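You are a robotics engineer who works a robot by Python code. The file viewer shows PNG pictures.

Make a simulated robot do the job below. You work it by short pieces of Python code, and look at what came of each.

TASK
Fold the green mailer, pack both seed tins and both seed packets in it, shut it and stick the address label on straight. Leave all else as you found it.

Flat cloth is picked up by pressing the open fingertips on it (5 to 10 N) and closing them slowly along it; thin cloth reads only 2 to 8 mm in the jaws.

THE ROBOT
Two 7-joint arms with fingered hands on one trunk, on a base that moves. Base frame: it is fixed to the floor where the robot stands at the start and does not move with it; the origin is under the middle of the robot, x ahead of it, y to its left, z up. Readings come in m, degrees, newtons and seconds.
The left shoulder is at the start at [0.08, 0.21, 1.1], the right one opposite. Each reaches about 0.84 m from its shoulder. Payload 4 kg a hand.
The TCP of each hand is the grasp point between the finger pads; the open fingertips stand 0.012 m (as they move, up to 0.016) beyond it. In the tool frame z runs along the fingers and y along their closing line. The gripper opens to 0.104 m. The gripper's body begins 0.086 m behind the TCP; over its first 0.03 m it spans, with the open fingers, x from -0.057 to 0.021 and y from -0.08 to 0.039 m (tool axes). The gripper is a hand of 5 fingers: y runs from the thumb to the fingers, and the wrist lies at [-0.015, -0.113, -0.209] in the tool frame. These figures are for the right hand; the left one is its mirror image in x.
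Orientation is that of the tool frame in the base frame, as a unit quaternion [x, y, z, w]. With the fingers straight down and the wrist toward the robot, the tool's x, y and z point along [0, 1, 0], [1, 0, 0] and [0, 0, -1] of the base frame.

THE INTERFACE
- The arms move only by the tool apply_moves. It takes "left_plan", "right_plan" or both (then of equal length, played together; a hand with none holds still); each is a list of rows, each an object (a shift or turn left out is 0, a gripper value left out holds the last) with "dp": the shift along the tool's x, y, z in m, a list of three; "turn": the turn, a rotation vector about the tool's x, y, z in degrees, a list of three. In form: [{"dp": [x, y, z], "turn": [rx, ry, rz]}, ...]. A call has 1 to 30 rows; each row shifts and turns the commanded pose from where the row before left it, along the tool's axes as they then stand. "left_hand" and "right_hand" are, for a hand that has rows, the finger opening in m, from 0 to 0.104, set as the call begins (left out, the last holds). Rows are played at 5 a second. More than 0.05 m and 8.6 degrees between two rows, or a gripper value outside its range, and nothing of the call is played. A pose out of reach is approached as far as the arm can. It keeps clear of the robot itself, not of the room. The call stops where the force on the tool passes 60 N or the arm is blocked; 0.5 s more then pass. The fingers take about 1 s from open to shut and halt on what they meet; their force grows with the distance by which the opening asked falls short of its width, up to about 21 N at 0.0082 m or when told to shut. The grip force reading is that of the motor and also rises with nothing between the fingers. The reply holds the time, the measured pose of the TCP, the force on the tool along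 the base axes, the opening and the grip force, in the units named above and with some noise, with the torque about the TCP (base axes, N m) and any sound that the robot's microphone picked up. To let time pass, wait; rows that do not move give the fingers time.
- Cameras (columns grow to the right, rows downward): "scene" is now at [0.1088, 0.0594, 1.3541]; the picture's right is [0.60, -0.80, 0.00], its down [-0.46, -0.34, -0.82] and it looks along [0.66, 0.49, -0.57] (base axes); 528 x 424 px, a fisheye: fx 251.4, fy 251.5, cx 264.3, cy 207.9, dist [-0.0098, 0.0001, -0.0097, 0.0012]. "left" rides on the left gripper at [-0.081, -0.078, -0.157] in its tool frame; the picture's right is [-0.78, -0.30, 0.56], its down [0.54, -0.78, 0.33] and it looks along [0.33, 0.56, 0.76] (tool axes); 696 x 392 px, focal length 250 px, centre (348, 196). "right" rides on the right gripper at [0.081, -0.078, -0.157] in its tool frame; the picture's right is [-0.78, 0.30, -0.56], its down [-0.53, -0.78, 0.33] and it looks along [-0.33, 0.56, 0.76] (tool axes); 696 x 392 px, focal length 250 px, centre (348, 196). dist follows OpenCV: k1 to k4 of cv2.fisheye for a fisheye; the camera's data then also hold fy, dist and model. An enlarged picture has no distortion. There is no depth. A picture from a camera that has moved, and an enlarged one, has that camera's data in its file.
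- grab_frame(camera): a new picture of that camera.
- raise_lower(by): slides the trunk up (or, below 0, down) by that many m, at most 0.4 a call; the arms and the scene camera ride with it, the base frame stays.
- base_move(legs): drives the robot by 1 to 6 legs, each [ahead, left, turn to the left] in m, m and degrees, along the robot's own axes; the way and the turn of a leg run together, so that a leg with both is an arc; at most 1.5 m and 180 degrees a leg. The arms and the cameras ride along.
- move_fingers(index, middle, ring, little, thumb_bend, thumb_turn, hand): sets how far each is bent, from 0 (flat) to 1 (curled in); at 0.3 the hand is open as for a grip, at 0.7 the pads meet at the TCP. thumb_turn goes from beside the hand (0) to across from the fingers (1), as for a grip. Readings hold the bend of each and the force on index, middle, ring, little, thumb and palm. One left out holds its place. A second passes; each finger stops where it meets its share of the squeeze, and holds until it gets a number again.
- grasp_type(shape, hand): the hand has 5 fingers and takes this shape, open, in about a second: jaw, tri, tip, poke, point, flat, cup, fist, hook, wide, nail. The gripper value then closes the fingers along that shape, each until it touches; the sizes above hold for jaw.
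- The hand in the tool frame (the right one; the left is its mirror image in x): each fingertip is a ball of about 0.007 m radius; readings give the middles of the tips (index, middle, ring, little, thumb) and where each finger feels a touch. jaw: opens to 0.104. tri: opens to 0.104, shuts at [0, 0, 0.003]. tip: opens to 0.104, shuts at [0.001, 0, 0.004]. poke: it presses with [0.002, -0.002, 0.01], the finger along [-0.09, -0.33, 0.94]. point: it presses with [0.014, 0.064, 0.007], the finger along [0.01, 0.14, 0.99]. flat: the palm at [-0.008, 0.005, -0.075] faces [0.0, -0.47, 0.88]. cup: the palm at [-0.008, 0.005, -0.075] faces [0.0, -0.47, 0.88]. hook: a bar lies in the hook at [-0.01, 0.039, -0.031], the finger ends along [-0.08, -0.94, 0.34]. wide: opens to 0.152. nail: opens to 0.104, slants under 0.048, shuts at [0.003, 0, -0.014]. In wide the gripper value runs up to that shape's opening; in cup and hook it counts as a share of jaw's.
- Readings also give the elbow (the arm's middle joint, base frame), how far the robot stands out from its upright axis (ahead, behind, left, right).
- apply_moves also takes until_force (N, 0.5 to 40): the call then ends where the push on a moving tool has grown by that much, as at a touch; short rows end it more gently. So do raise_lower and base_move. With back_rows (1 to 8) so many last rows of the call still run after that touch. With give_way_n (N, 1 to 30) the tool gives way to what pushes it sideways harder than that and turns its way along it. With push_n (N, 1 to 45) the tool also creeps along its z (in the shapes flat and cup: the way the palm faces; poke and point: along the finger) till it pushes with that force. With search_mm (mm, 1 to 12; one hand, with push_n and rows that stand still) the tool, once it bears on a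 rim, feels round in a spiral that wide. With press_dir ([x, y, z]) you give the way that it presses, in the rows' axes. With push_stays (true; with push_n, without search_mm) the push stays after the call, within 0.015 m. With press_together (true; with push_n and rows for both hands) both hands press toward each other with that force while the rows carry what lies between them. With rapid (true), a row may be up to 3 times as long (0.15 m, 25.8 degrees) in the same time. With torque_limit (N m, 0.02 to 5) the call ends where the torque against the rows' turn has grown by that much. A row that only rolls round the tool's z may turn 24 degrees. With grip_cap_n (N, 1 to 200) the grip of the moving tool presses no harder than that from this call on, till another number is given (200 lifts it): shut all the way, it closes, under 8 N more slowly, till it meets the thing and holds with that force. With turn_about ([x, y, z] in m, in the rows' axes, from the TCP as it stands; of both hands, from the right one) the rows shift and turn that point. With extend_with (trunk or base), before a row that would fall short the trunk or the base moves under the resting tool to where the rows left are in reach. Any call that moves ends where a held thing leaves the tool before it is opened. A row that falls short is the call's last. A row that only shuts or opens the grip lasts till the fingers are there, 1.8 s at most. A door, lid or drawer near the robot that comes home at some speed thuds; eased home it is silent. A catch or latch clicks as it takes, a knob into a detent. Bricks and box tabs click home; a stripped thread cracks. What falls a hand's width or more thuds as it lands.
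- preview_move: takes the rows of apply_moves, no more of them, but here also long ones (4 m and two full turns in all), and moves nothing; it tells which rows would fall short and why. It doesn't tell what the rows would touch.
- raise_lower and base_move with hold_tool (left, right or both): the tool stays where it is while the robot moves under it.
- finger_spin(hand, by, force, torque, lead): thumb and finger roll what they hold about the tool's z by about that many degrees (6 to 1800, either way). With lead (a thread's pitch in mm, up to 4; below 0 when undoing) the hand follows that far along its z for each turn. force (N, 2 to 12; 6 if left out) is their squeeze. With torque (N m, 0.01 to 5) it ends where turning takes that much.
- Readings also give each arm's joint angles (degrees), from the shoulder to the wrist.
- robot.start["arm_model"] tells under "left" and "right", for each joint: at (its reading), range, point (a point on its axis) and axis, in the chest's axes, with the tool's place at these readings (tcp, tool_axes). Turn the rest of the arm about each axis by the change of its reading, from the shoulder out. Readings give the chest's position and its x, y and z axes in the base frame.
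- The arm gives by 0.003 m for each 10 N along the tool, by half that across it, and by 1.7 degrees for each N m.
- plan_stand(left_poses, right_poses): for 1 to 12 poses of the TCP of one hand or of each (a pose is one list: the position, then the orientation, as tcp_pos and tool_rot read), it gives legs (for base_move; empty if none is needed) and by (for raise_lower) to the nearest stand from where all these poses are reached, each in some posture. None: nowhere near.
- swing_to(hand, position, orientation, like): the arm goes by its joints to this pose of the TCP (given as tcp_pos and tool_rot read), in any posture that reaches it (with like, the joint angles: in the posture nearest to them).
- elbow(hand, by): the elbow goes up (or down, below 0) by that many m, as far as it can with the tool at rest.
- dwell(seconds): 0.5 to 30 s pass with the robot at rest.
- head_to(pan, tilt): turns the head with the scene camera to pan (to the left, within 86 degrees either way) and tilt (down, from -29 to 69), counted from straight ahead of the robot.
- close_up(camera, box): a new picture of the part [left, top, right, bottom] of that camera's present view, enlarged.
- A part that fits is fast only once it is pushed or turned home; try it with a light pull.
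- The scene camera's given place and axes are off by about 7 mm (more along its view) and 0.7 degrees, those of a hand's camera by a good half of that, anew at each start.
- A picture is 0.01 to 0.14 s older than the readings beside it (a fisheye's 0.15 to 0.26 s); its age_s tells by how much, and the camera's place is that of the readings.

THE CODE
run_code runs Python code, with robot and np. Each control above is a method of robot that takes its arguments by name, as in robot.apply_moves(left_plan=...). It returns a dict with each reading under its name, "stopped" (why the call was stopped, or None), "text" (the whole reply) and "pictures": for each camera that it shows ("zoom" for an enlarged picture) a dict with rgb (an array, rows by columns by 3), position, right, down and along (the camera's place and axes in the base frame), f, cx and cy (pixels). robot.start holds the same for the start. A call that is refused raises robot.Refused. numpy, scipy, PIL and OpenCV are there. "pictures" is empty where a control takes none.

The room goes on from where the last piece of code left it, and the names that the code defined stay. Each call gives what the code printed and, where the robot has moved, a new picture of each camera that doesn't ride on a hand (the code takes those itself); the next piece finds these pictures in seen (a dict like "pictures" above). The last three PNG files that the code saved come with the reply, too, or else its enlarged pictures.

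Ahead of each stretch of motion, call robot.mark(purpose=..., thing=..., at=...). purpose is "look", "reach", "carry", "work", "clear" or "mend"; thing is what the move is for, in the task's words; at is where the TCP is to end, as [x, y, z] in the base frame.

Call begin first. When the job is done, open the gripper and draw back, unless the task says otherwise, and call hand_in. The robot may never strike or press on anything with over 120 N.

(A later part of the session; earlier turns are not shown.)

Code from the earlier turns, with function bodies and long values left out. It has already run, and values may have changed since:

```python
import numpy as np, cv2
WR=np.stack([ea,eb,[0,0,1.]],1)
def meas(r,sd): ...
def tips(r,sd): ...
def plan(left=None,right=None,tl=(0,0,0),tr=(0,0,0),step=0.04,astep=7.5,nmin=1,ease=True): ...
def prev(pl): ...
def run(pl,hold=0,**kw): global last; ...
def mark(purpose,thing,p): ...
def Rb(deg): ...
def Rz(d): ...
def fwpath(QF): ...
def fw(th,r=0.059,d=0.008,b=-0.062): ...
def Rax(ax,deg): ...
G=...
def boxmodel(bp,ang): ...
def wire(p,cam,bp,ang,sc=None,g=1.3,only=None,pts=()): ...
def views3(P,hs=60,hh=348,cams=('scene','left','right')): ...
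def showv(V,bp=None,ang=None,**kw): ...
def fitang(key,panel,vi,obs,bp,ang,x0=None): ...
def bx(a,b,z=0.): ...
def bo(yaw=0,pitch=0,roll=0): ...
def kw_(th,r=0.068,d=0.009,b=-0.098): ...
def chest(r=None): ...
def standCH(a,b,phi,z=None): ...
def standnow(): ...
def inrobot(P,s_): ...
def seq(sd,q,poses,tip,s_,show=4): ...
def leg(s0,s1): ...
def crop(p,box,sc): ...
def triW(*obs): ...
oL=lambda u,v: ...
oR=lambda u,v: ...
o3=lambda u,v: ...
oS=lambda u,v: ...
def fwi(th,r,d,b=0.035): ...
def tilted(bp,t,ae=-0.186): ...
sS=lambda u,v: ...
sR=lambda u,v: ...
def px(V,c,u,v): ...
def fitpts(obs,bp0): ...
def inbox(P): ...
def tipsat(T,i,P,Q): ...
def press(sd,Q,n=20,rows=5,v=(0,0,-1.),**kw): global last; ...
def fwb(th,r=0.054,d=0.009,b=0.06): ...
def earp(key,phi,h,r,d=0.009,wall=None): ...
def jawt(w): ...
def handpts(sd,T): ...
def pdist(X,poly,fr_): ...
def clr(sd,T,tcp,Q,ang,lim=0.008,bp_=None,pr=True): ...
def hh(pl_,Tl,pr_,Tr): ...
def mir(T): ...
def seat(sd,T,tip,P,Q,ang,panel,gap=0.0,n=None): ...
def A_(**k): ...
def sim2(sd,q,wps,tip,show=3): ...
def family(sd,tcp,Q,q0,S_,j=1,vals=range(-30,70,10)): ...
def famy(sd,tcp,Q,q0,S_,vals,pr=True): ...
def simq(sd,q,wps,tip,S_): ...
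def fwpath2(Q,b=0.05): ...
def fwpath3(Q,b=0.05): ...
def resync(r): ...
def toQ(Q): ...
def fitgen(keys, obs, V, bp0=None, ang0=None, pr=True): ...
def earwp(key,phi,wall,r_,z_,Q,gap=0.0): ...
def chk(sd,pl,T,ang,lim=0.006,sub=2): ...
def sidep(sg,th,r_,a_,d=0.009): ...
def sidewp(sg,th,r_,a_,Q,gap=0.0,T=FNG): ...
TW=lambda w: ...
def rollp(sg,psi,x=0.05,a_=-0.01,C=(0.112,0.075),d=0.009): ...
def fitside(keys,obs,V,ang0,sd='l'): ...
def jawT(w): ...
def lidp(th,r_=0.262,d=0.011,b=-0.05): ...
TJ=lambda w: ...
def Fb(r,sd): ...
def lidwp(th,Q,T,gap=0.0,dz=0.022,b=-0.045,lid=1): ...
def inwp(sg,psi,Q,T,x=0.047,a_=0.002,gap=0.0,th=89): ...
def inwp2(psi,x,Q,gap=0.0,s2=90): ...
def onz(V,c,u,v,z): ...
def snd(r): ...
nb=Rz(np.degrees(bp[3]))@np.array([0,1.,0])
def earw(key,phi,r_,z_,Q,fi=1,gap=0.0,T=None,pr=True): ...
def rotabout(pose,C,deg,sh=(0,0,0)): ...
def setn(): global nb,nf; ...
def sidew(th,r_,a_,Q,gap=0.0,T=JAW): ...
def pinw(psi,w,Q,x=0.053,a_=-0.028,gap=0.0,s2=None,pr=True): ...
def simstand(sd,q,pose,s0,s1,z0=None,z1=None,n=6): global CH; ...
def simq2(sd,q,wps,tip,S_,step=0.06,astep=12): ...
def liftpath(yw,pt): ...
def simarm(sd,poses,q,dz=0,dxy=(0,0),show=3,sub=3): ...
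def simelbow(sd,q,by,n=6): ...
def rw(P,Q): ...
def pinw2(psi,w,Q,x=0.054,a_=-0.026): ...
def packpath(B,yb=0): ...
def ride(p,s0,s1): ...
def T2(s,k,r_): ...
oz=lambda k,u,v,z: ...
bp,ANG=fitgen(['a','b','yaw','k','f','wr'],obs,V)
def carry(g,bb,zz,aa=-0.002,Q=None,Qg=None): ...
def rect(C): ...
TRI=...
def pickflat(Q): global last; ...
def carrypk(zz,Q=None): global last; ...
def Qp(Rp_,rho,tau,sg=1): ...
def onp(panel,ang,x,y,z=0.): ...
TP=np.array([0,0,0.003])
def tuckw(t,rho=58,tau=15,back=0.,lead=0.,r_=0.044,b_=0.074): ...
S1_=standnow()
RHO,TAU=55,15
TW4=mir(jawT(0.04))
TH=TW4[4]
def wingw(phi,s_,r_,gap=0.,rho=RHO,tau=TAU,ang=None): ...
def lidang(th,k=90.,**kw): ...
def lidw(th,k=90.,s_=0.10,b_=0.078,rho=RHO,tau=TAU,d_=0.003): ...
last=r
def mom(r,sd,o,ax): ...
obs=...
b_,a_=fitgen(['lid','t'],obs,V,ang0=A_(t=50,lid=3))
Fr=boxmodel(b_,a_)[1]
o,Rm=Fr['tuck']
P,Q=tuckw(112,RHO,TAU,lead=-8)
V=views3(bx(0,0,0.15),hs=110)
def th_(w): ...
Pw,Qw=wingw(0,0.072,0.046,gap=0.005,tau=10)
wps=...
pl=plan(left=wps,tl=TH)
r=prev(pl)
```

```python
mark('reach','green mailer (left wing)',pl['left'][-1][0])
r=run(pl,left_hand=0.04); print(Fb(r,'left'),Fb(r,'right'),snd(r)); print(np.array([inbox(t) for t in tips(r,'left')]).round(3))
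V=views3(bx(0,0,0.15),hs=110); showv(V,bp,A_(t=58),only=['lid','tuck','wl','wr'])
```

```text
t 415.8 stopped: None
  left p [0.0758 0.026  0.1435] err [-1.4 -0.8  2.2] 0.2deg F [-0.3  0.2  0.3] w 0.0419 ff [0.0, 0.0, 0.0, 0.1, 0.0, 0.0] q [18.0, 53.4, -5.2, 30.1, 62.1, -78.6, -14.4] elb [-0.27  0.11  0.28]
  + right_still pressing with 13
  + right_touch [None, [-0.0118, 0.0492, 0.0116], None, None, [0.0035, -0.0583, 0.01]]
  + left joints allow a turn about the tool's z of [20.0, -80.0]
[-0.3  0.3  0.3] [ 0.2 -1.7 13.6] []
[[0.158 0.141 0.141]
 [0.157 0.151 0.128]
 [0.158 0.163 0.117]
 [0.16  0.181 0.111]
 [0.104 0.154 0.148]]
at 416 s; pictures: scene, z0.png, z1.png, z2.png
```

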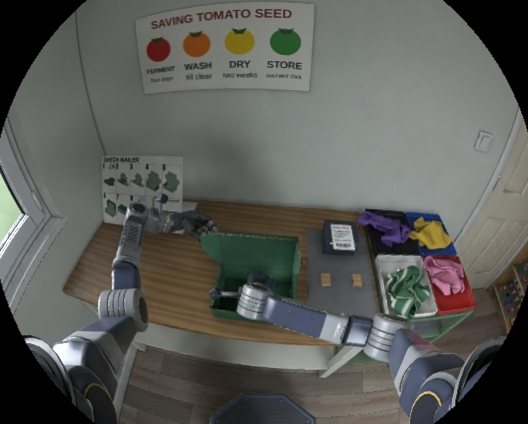

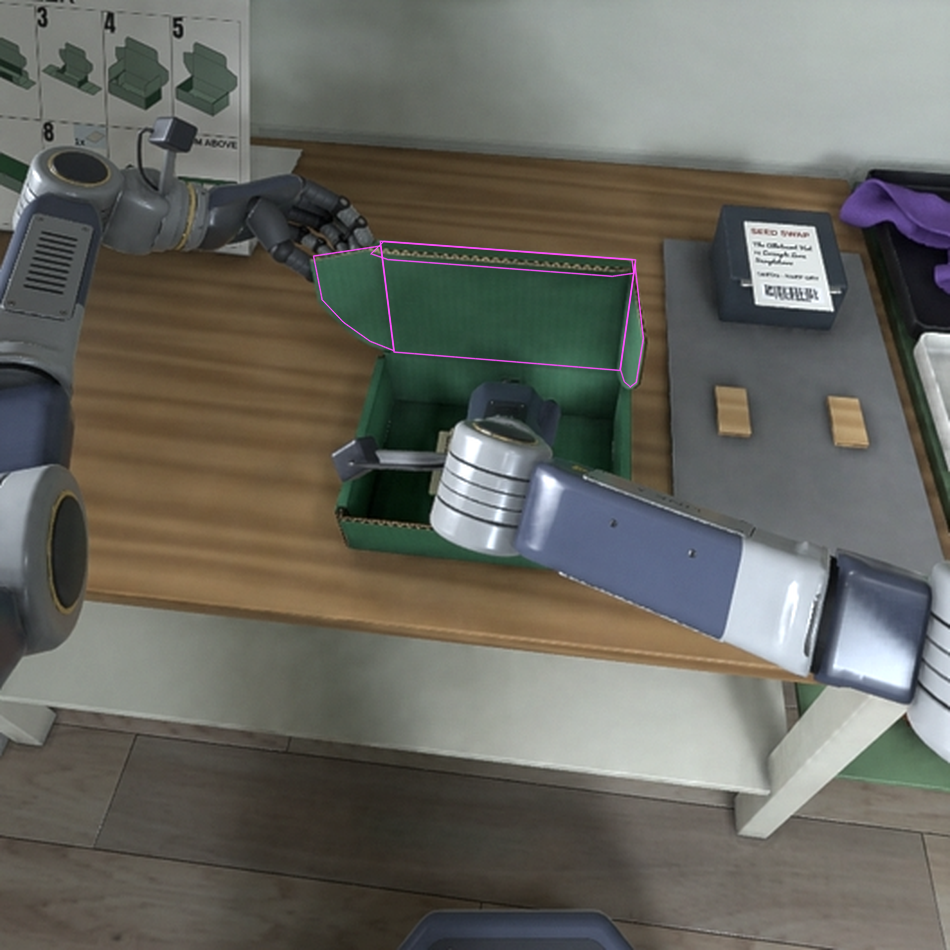

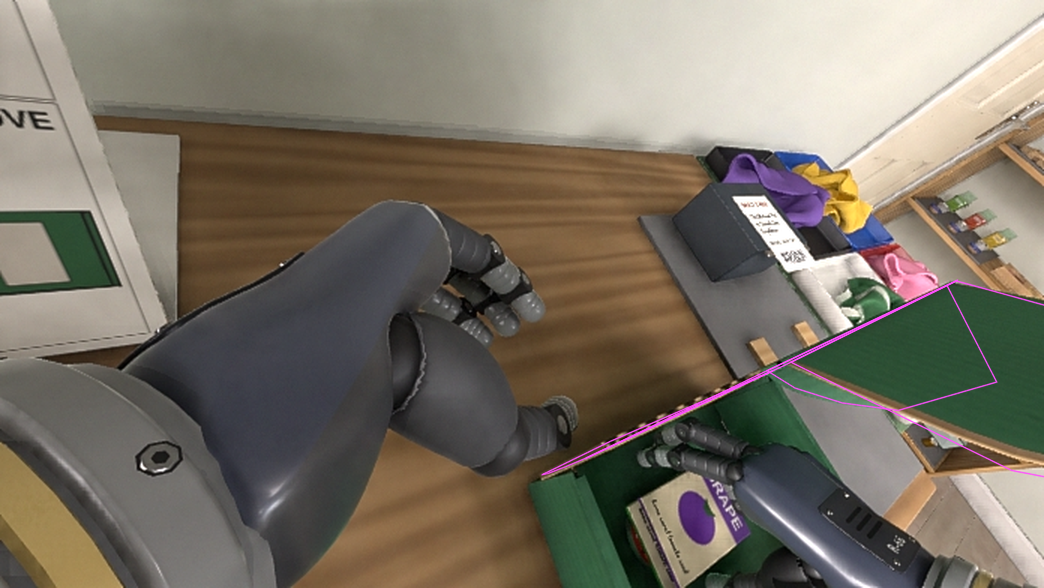

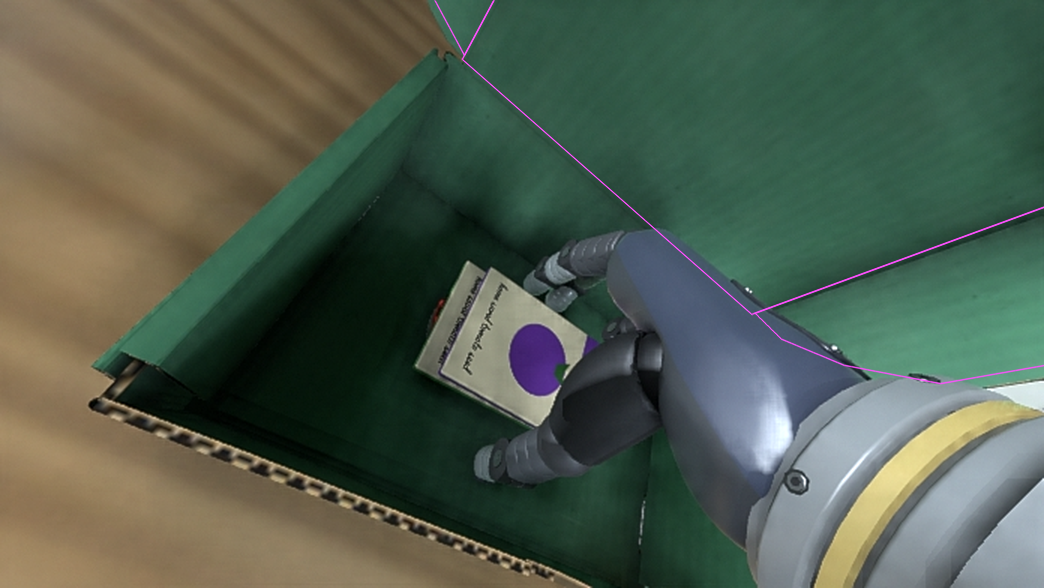

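```python
ANG['t']=54
TW4=mir(jawT(0.052)); TH=TW4[4]
def wingd(phi,s_,r_,tau=TAU):
    a=A_(wl=phi); return onp('wl',a,s_,r_,-0.009)[0],Qp(onp('lid',a,0,0)[1],RHO,tau)
wps=[wingw(0,0.072,0.046,tau=10,ang=ANG),wingw(25,0.073,0.046,tau=11,ang=ANG),wingw(50,0.077,0.046,tau=13,ang=ANG),wingd(75,0.083,0.046),wingd(100,0.09,0.045)]
for ph,(P,Q) in zip((0,25,50,75,100),wps): print(ph,inbox(P).round(3),clr('left',TW4,P-Q@TH,Q,A_(wl=ph),0.015))
pl=plan(left=wps,tl=TH,step=0.014,ease=False); print(len(pl['left']))
mark('work','green mailer (fold the left wing)',pl['left'][-1][0])
r=run(pl,left_hand=0.052); print(Fb(r,'left'),Fb(r,'right'),snd(r)); print(np.array([inbox(t) for t in tips(r,'left')]).round(3))
V=views3(bx(0,0,0.15),hs=110); showv(V,bp,A_(wl=98),only=['lid','tuck','wl','wr'])
```

```text
0 [0.098 0.153 0.145] {'wl': ('t6', 0)}
25 [0.074 0.153 0.147] {'wl': ('t8', 0)}
50 [0.056 0.144 0.153] {'wl': ('t8', 0)}
75 [0.044 0.128 0.16 ] {'lid': ('m7', 14), 'wl': ('t8', 0)}
100 [0.04  0.108 0.167] {'lid': ('m7', 10), 'wl': ('t8', 0)}
7
t 417.6 stopped: None
  left p [ 0.0176 -0.0212  0.1635] err [-0.6  1.   2.3] 0.3deg F [ 3.5  0.1 -0.3] w 0.0523 ff [0.1, 0.0, 0.0, 0.0, 3.2, 0.0] q [16.9, 41.3, -6.9, 54.9, 60.1, -87.2, -1.0] elb [-0.32  0.09  0.24]
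  + left_touch [None, None, None, None, [0.0051, -0.0369, 0.0099]]
  + right_still pressing with 13
  + right_touch [None, [-0.0123, 0.0501, 0.0117], None, None, [0.0014, -0.0584, 0.0098]]
  + left joints allow a turn about the tool's z of [50.0, -100.0]
[ 3.5  0.1 -0.3] [-2.1  0.2 12.1] []
[[0.104 0.091 0.159]
 [0.103 0.1   0.146]
 [0.104 0.113 0.135]
 [0.108 0.132 0.127]
 [0.04  0.109 0.17 ]]
at 418 s; pictures: scene, z0.png, z1.png, z2.png
```

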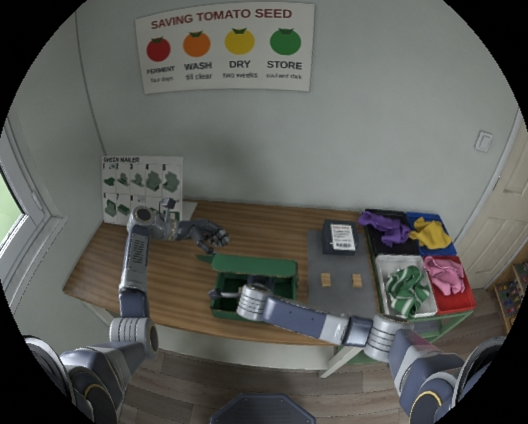

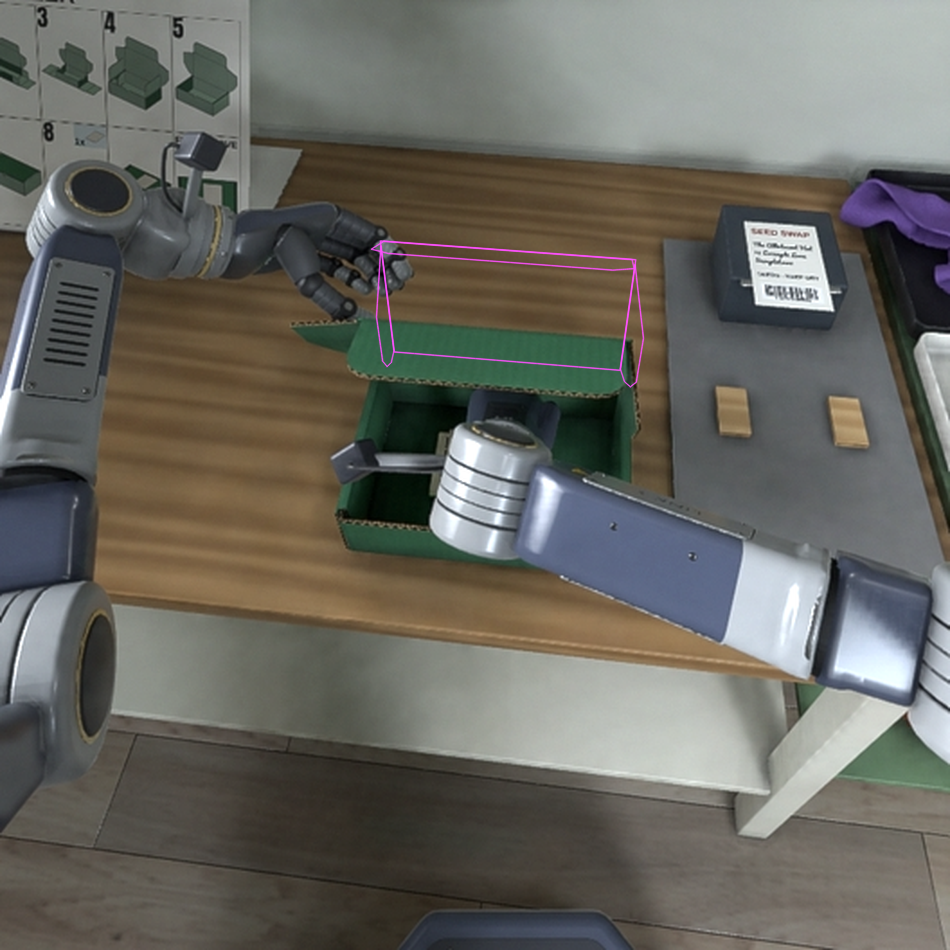

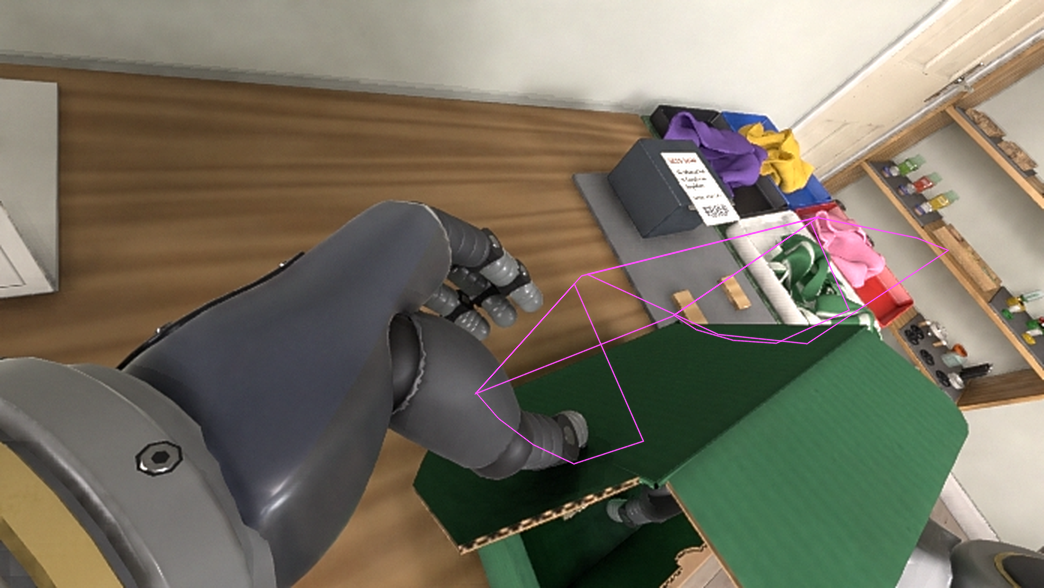

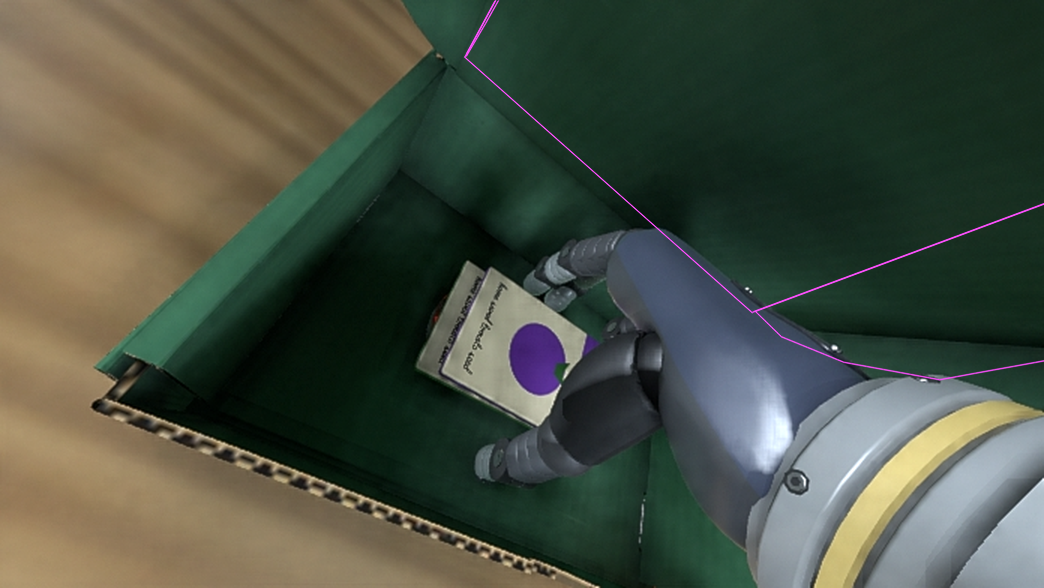

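```python
obs=[(('wl',4),'left',461,552),(('wl',3),'left',415,484),(('wl',5),'left',640,481),(('wl',4),'scene',292,325),(('tuck',2,3),'scene',500,385),(('lid',2),'left',662,485),(('lid',1),'left',863,326),(('lid',0),'left',680,321),(('lid',0,1),'right',1040,347),(('lid',3),'right',448,64),(('front',2),'right',95,406)]
b_,a_=fitgen(['a','b','yaw','k','lid','t','wl'],obs,V,ang0=A_(t=54,lid=25,wl=10))
showv(V,b_,a_,only=['lid','tuck','wl','wr','front'])
Fr=boxmodel(b_,a_)[1]; print(mom(last,'left',Fr['lid'][0],nb)); o,Rm=Fr['lid']; print(((tips(last,'left')-o)@Rm).round(3))
print(clr('right',TRI,*meas(last,'right'),a_,0.03,bp_=b_))
```

```text
{'a': -56.8, 'b': -125.5, 'yaw': 0.6, 'k': 89.7, 'lid': 24.1, 't': 45.8, 'wl': 0.0} res [1.1, 0.6, 2.9, 1.1, 0.0, 0.5, 5.0, 4.3, 3.8, 3.6, 1.7]
0.34390722775420113
[[ 0.065  0.09  -0.063]
 [ 0.053  0.1   -0.057]
 [ 0.043  0.112 -0.053]
 [ 0.034  0.131 -0.054]
 [ 0.101  0.108 -0.009]]
{'base': ('t8', -2), 'front': ('t5', 15), 'back': ('m7', 12), 'lid': ('m1', 23), 'tuck': ('wrist', 20), 'bench': ('t8', 0)}
at 418 s; pictures: z0.png, z1.png, z2.png
```

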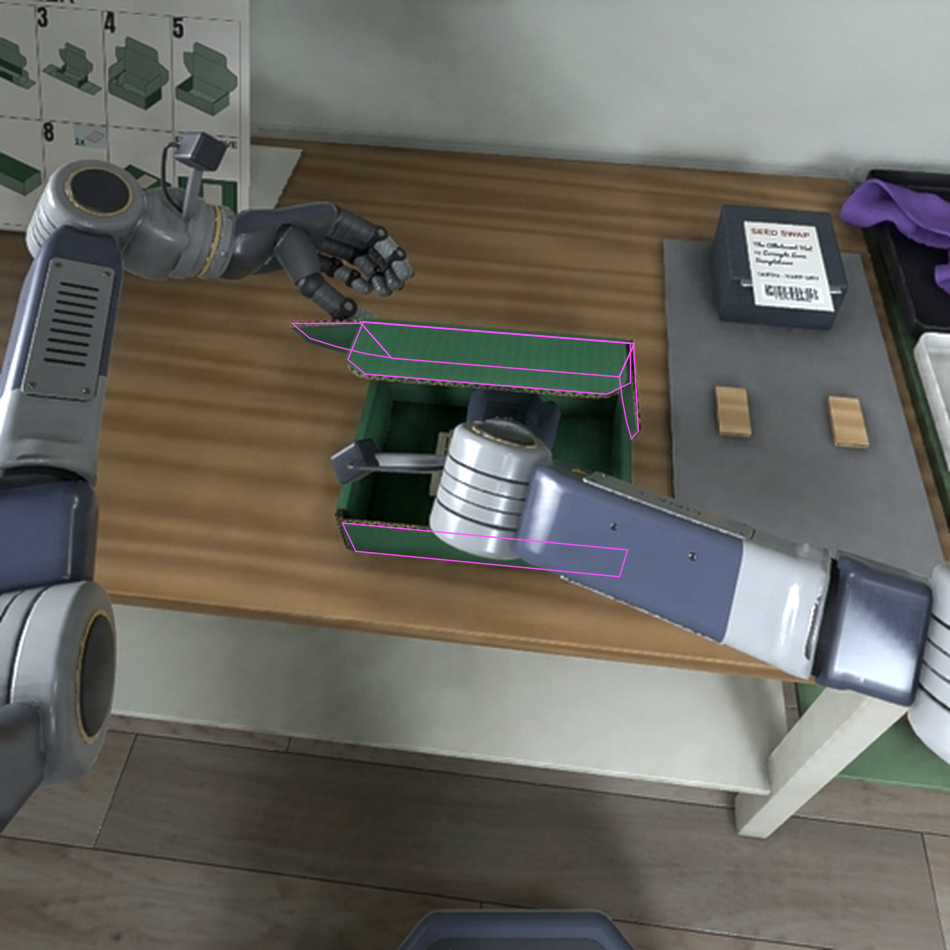

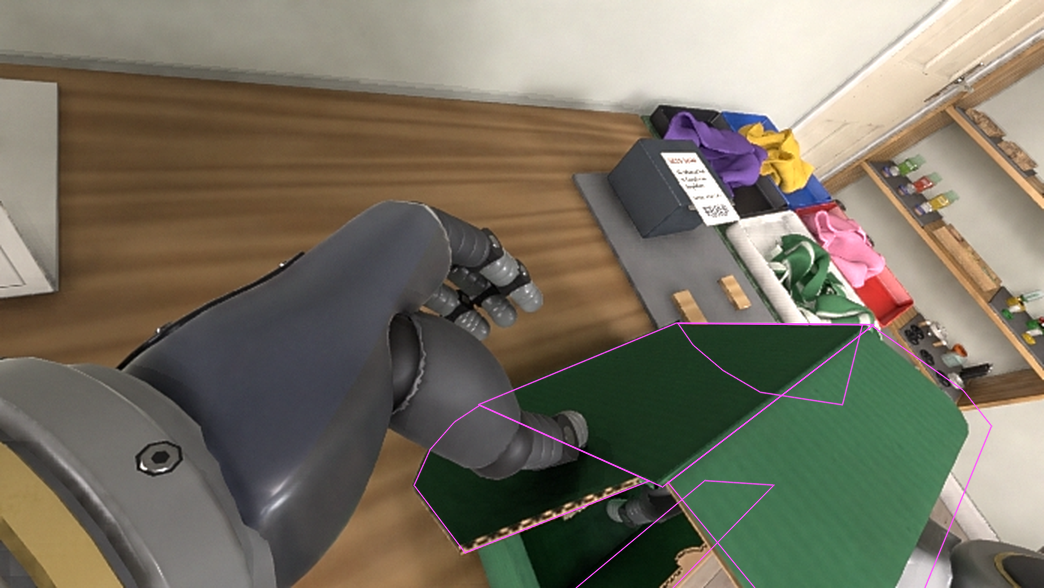

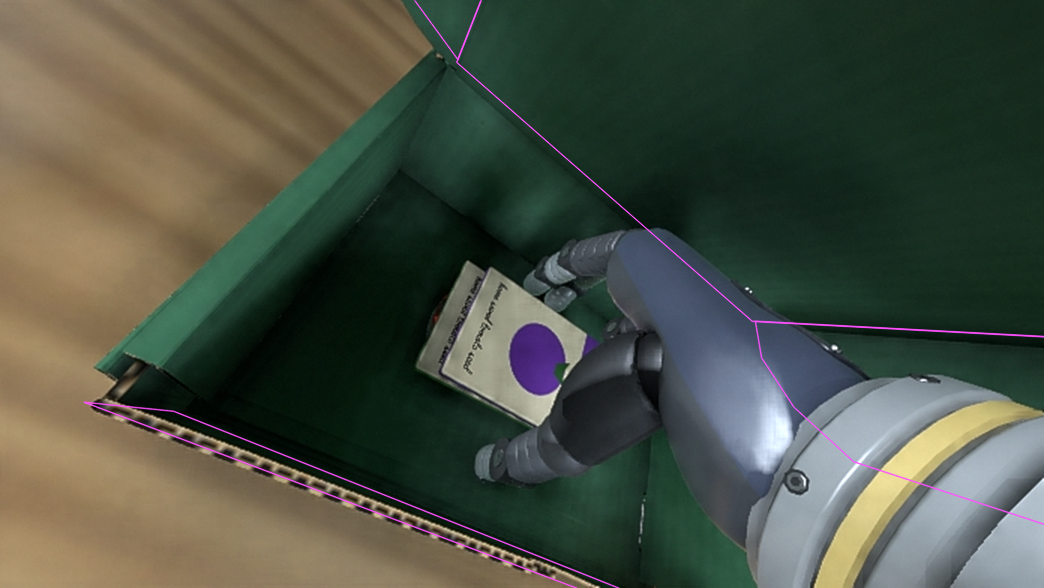

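```python
bp[0]=-0.0553; bp[1]=-0.1260
Q12=Qp(onp('lid',ANG,0,0)[1],RHO,12)
def wingt(th,phi,s_,r_,Q,k=90.,seat_=True):
    a=lidang(th,k,wl=phi); P=onp('wl',a,s_,r_,-0.009)[0]
    return (seat('left',TW4,TH,P,Q,a,'wl',0.0) if seat_ else P),Q
wps=[wingt(80,0,0.075,0.028,Q12),wingt(85,0,0.054,0.049,Q12),wingt(79,16,0.053,0.050,Q12),wingt(77,38,0.056,0.050,Q12)]
for P,Q in wps: print(inbox(P).round(3))
pl=plan(left=wps,tl=TH,step=0.018,ease=False); print(simq('left',np.array(last['left_joint angles']),wps,TH,S1_)[1]); r=prev(pl)
if 'every row' in r['text']:
    mark('mend','green mailer (fold the left wing)',pl['left'][-1][0])
    r=run(pl); print(Fb(r,'left'),Fb(r,'right'),snd(r)); print(np.array([inbox(t) for t in tips(r,'left')]).round(3))
    V=views3(bx(0,0,0.15),hs=110); showv(V,bp,lidang(77,wl=38),only=['lid','tuck','wl','wr'])
```

```text
[0.071 0.135 0.15 ]
[0.08  0.156 0.129]
[0.059 0.158 0.125]
[0.039 0.152 0.123]
ey0.27 err0.000 q4min30 marg29 q[ 21.  41.  -6.  46.  61. -84. -12.]
7 rows: every row is in reach
left fingertips at the last pose, as now bent (base frame): [[0.557, 0.721, 0.917], [0.552, 0.729, 0.903], [0.547, 0.741, 0.892], [0.544, 0.759, 0.885], [0.49, 0.708, 0.926]]
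t 419.7 stopped: None
  left p [0.0161 0.026  0.1207] err [0.5 2.4 2.1] 0.2deg F [ 3.3  1.4 -0.5] w 0.0493 ff [0.0, 0.1, 0.0, 0.0, 3.2, 0.0] q [21.2, 40.6, -5.1, 47.5, 60.0, -84.7, -11.3] elb [-0.32  0.1   0.24]
  + left_touch [None, None, None, None, [-0.004, -0.0332, 0.0119]]
  + right_still pressing with 13
  + right_touch [None, [-0.0117, 0.0488, 0.0121], None, None, [0.0027, -0.0579, 0.0106]]
  + left joints allow a turn about the tool's z of [30.0, -100.0]
[ 3.3  1.4 -0.5] [-4.4  0.1 12.4] []
[[0.105 0.139 0.117]
 [0.103 0.148 0.104]
 [0.104 0.161 0.093]
 [0.108 0.18  0.086]
 [0.044 0.154 0.124]]
at 420 s; pictures: scene, z0.png, z1.png, z2.png
```

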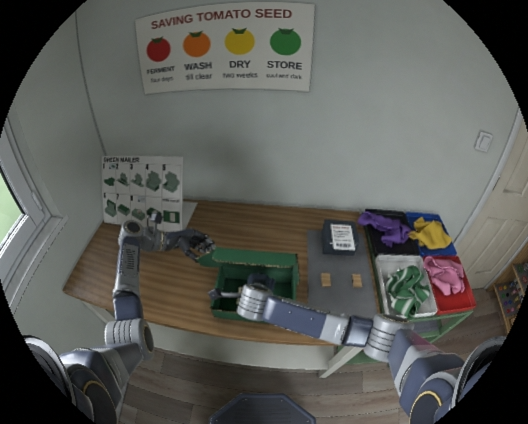

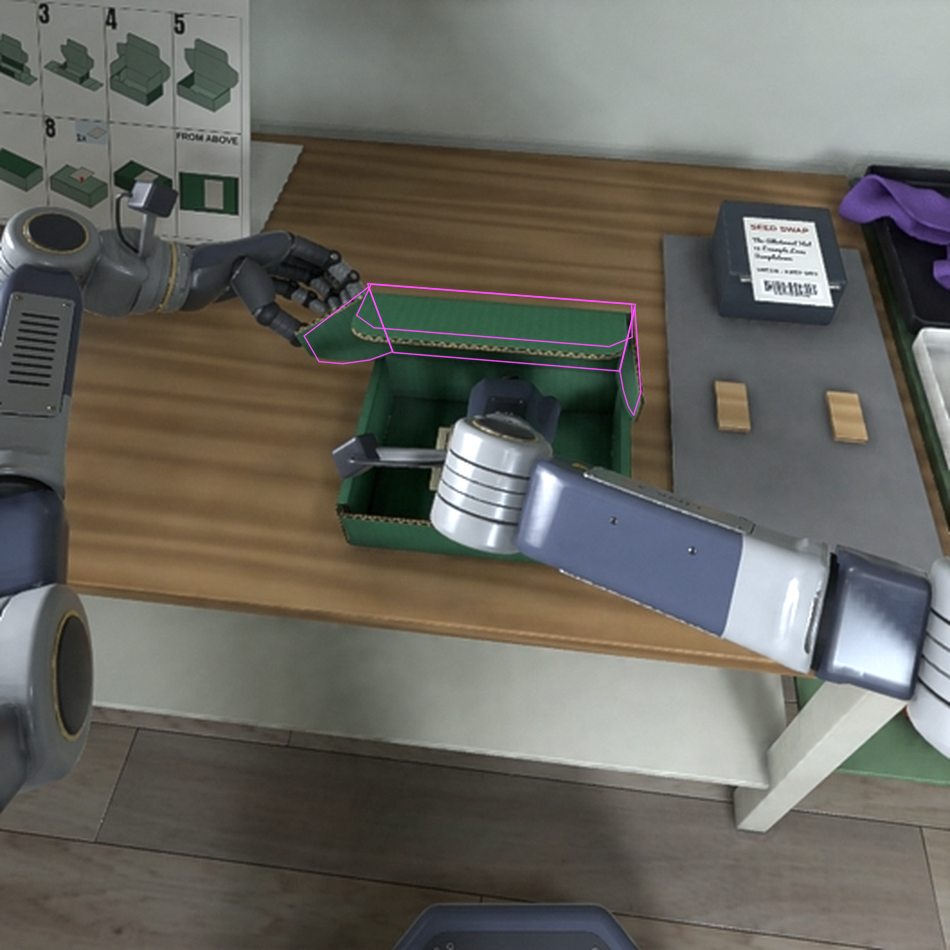

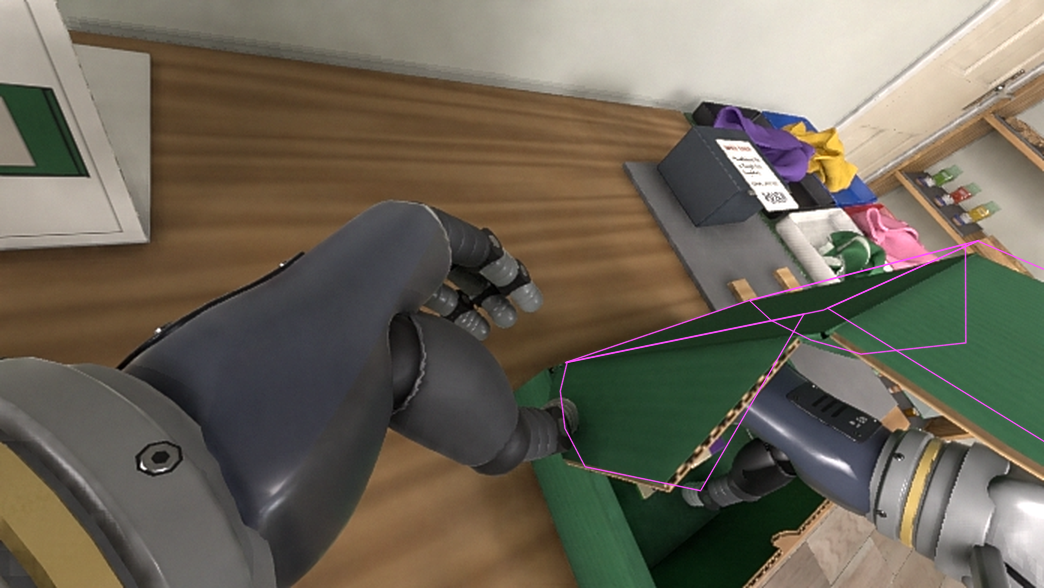

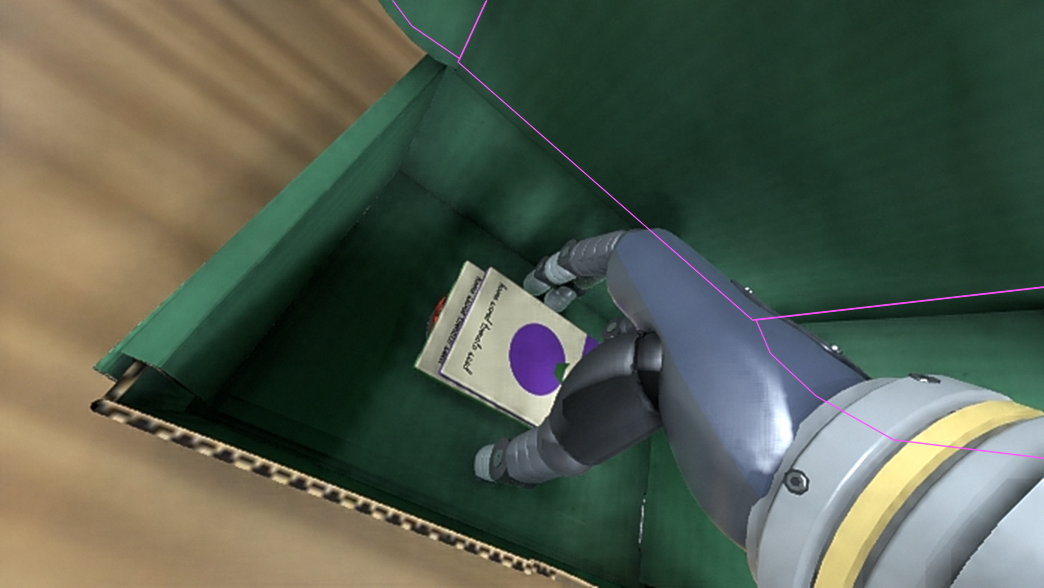

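```python
Q84=Qp(onp('lid',lidang(84),0,0)[1],RHO,TAU); Q88=Qp(onp('lid',lidang(89),0,0)[1],RHO,13)
wps=[wingt(76,57,0.060,0.050,Q88),wingt(79,80,0.070,0.048,Q84,seat_=False),wingt(83,102,0.084,0.046,Q84,seat_=False)]
for P,Q in wps: print(inbox(P).round(3))
pl=plan(left=wps,tl=TH,step=0.014,ease=False); print(clr('left',TW4,*pl['left'][-1],lidang(84,wl=100),0.02),hh(pl['left'][-1],TW4,meas(last,'right'),TRI))
mark('work','green mailer (fold the left wing)',pl['left'][-1][0])
r=run(pl); print(Fb(r,'left'),Fb(r,'right'),snd(r)); print(np.array([inbox(t) for t in tips(r,'left')]).round(3))
V=views3(bx(0,0,0.15),hs=110); showv(V,bp,lidang(83,wl=98),only=['lid','tuck','wl','wr'])
```

```text
[0.024 0.142 0.123]
[0.016 0.124 0.134]
[0.018 0.106 0.152]
{'lid': ('m7', 8), 'wl': ('t8', -1)} ('t7', 'cam', 76)
t 421.2 stopped: None
  left p [-0.0066 -0.0236  0.1521] err [-1.7  0.2  0.1] 0.4deg F [-0.2  2.   0. ] w 0.0551 ff [0.0, 0.1, 0.0, 0.1, 1.6, 0.0] q [19.3, 32.0, -7.0, 65.3, 63.1, -83.9, -9.6] elb [-0.36  0.08  0.21]
  + left_touch [None, None, None, None, [-0.0026, -0.0411, 0.0111]]
  + right_still pressing with 13
  + right_touch [None, [-0.0119, 0.0499, 0.0113], None, None, [0.003, -0.0576, 0.0099]]
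  + left joints allow a turn about the tool's z of [60.0, -130.0]
[-0.2  2.   0. ] [-1.6 -0.5 11.3] []
[[0.081 0.088 0.153]
 [0.082 0.098 0.14 ]
 [0.085 0.11  0.13 ]
 [0.091 0.129 0.123]
 [0.013 0.108 0.152]]
at 421 s; pictures: scene, z0.png, z1.png, z2.png
```

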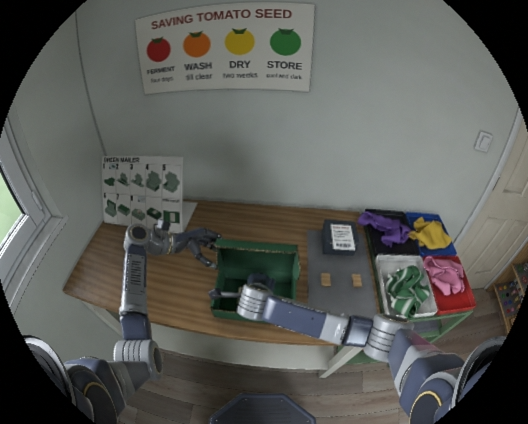

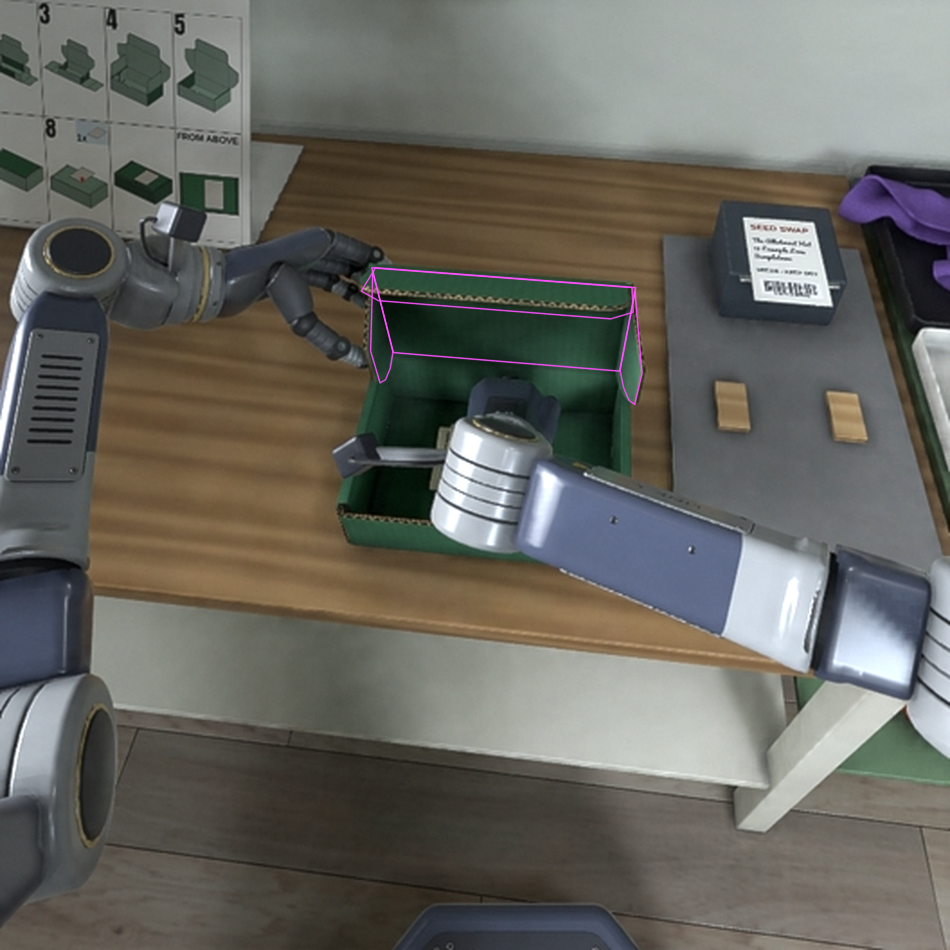

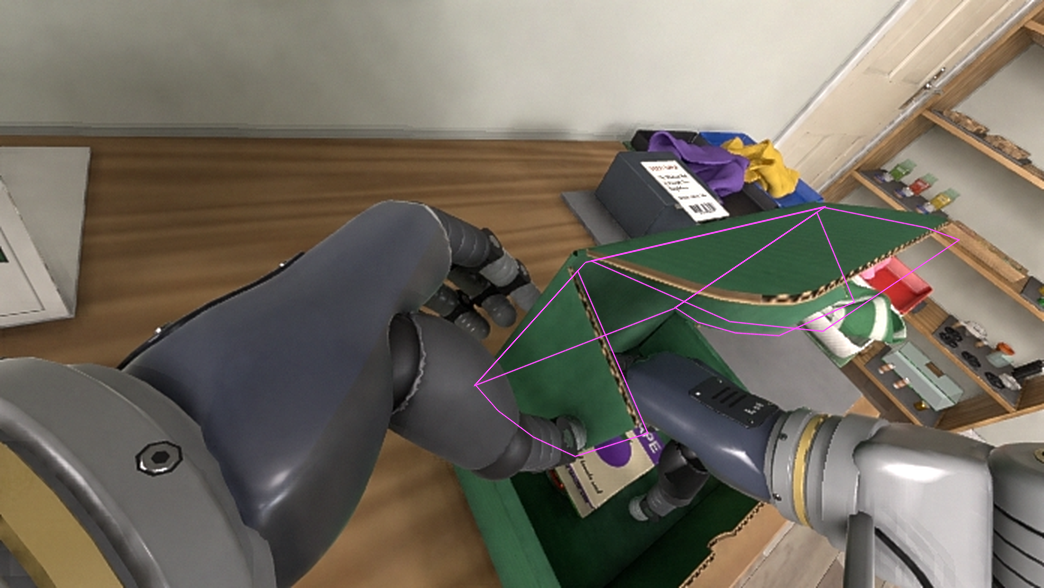

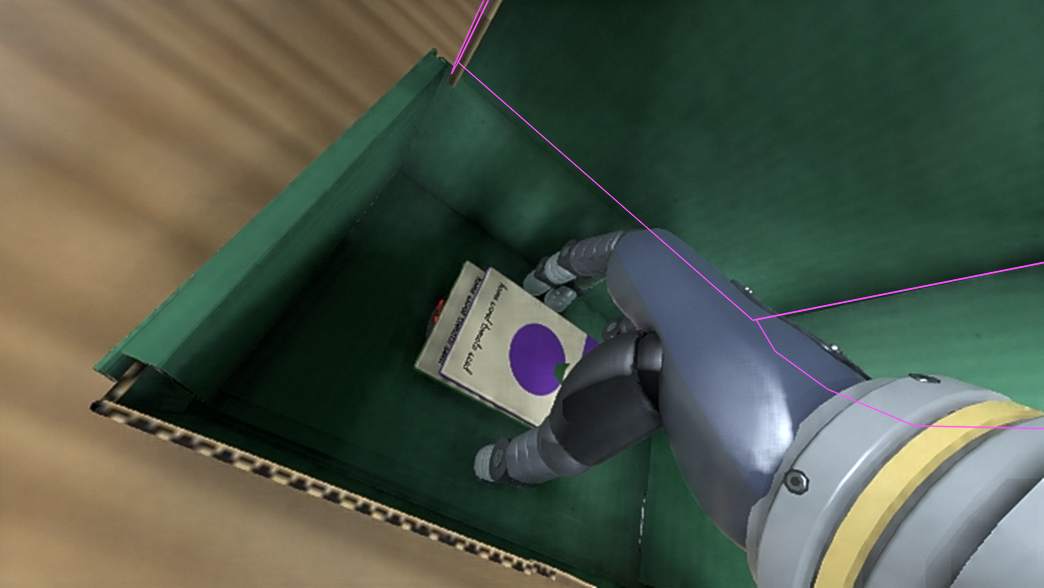

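```python
obs=[(('wl',4),'left',641,431),(('wl',5),'left',574,272),(('lid',2),'left',578,252),(('lid',1),'left',822,205),(('tuck',2,3),'scene',500,301),(('tuck',2,3),'left',900,250),(('lid',0,1),'right',1040,265),(('front',2),'right',95,406),(('lid',0),'left',677,309),(('lid',1,2),'scene',500,275)]
for LT in (0.0654,0.061):
    G['LT']=LT; b_,a_=fitgen(['a','b','k','lid','t','wl'],obs,V,ang0=lidang(84,wl=98))
G['LT']=0.0654
P,Rm=onp('lid',lidang(85),0.095,0.080,0.014); Q85=Qp(Rm,RHO,TAU)
pl=plan(left=[(P,Q85)],tl=TP,step=0.012,ease=False); print(clr('left',mir(jawT(0.03)),*pl['left'][-1],lidang(85,wl=135),0.02))
r=run(pl,left_hand=0.031); print(Fb(r,'left'),Fb(r,'right'),snd(r)); print(np.array([inbox(t) for t in tips(r,'left')]).round(3))
V=views3(bx(0,0,0.15),hs=110); showv(V,bp,lidang(85,wl=135),only=['lid','tuck','wl','wr'])
```

```text
{'a': -56.3, 'b': -126.8, 'k': 91.0, 'lid': 4.1, 't': 49.1, 'wl': 93.6} res [0.8, 2.7, 2.4, 1.2, 1.9, 1.4, 1.3, 0.4, 1.7, 0.3]
{'a': -56.4, 'b': -126.8, 'k': 91.0, 'lid': 4.2, 't': 52.4, 'wl': 93.6} res [0.9, 2.7, 2.5, 1.1, 0.5, 0.5, 1.2, 0.5, 1.7, 0.3]
{'lid': ('m7', -1), 'tuck': ('l7', 7), 'wl': ('t8', 1)}
t 422.4 stopped: None
  left p [-0.0026 -0.0417  0.169 ] err [ 0.7  1.3 -0.1] 0.3deg F [ 0.2  1.1 -3.7] w 0.0283 ff [3.9, 0.1, 0.1, 0.1, 3.0, 0.0] q [17.3, 32.1, -7.5, 68.7, 62.2, -83.5, -4.1] elb [-0.36  0.07  0.21]
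  + left_touch [[-0.0053, 0.0129, 0.0042], None, None, None, [-0.0011, -0.0083, 0.0021]]
  + right_still pressing with 13
  + right_touch [None, [-0.0126, 0.0491, 0.0121], None, None, [0.0017, -0.0577, 0.01]]
  + left joints allow a turn about the tool's z of [70.0, -130.0]
[ 0.3  1.1 -3.7] [-1.9 -0.5 12.1] []
[[0.07  0.075 0.171]
 [0.073 0.083 0.157]
 [0.075 0.095 0.146]
 [0.08  0.113 0.139]
 [0.041 0.086 0.169]]
at 422 s; pictures: scene, z0.png, z1.png, z2.png
```

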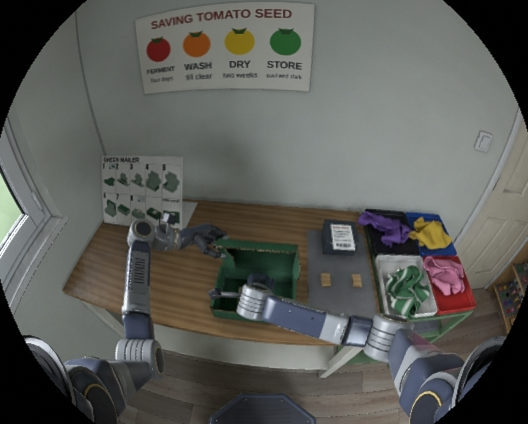

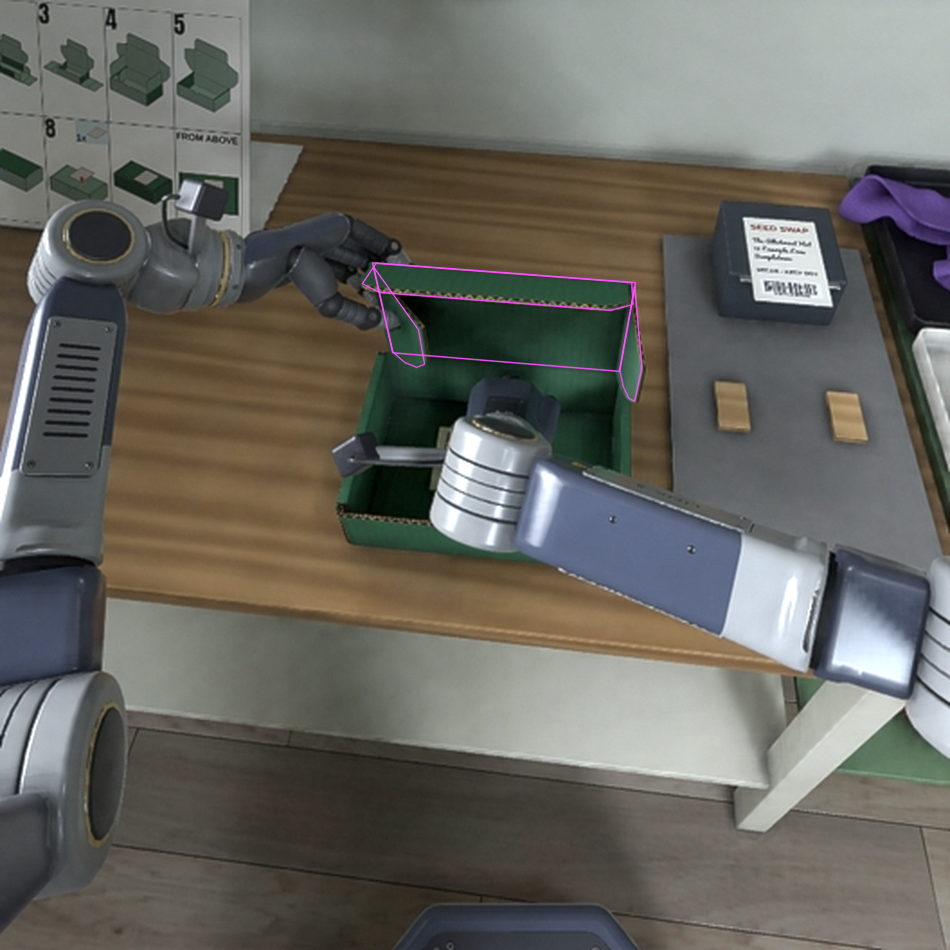

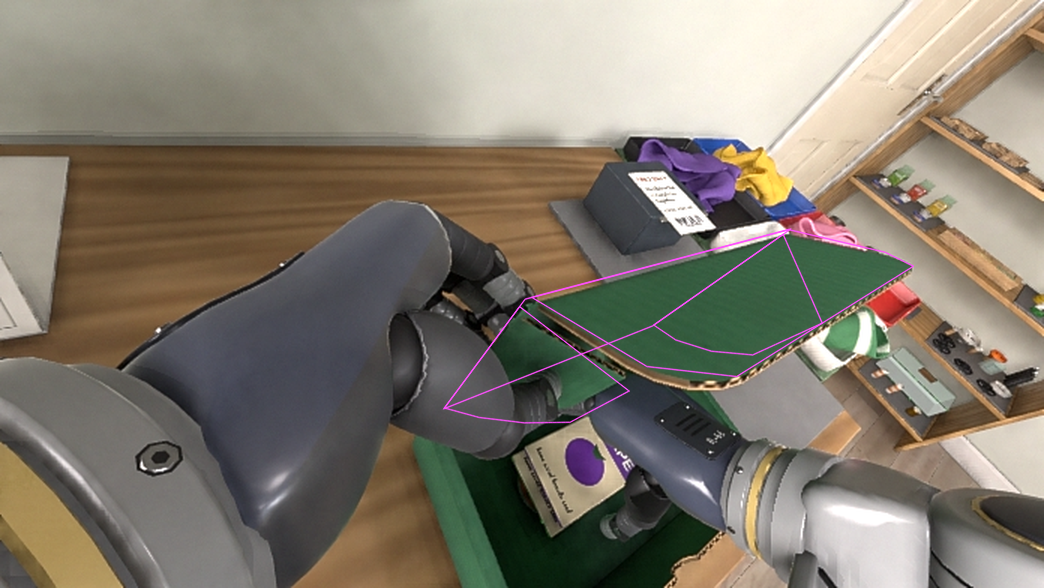

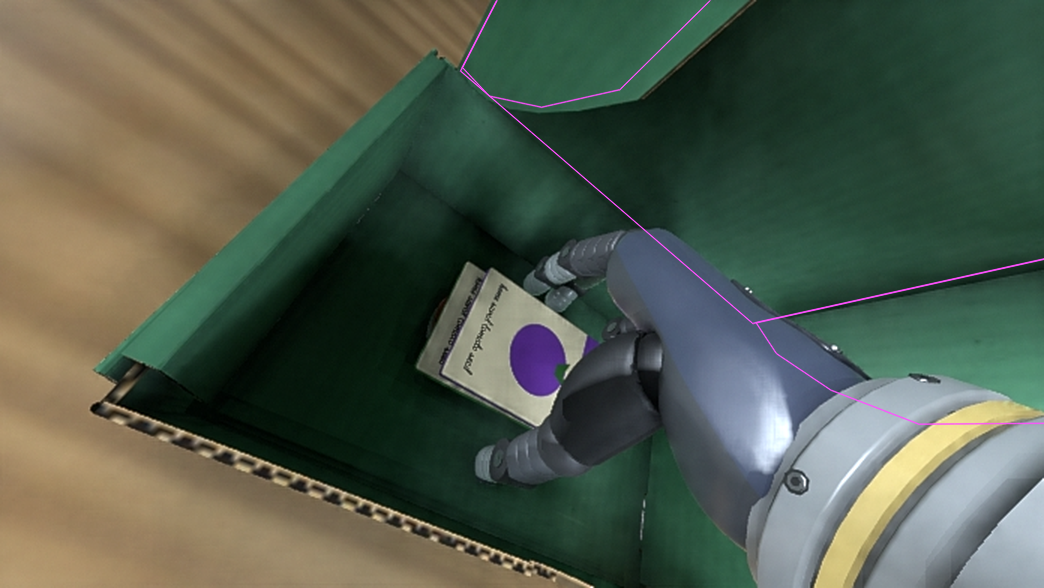

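```python
G['LT']=0.062; bp[0]=-0.056; bp[1]=-0.1265; ANG['t']=52
P,Rm=onp('lid',lidang(85),0.094,0.079,0.004)
pl=plan(left=[(P,Q85)],tl=TP,step=0.012,ease=False)
r=run(pl,hold=3,left_hand=0.0,grip_cap_n=16); print(Fb(r,'left'),Fb(r,'right'),snd(r)); print(np.array([inbox(t) for t in tips(r,'left')]).round(3))
V=views3(bx(0,0,0.15),hs=110); showv(V,bp,lidang(85,wl=170),only=['lid','tuck','wl','wr'])
```

```text
t 423.8 stopped: None
  left p [ 0.0061 -0.0435  0.1705] err [0.1 1.  1.5] 0.3deg F [-1.1  0.5 -0.1] w 0.0149 ff [2.2, 0.0, 0.1, 0.0, 2.8, 0.0] q [16.6, 33.7, -7.5, 66.3, 62.4, -82.6, -4.5] elb [-0.34  0.08  0.21]
  + left_mean force [-0.55, 0.52, -0.46]
  + left_touch [[-0.0052, 0.0048, 0.0051], None, None, None, [0.0, -0.0056, 0.0014]]
  + right_mean force [-1.28, -1.37, 13.59]
  + right_still pressing with 13
  + right_touch [None, [-0.0125, 0.0491, 0.0118], None, None, [0.0018, -0.0576, 0.0088]]
  + left joints allow a turn about the tool's z of [60.0, -130.0]
[-1.1  0.5 -0.1] [-1.1 -1.  12.3] []
[[0.073 0.075 0.172]
 [0.076 0.084 0.158]
 [0.077 0.096 0.147]
 [0.08  0.114 0.142]
 [0.051 0.084 0.17 ]]
at 424 s; pictures: scene, z0.png, z1.png, z2.png
```

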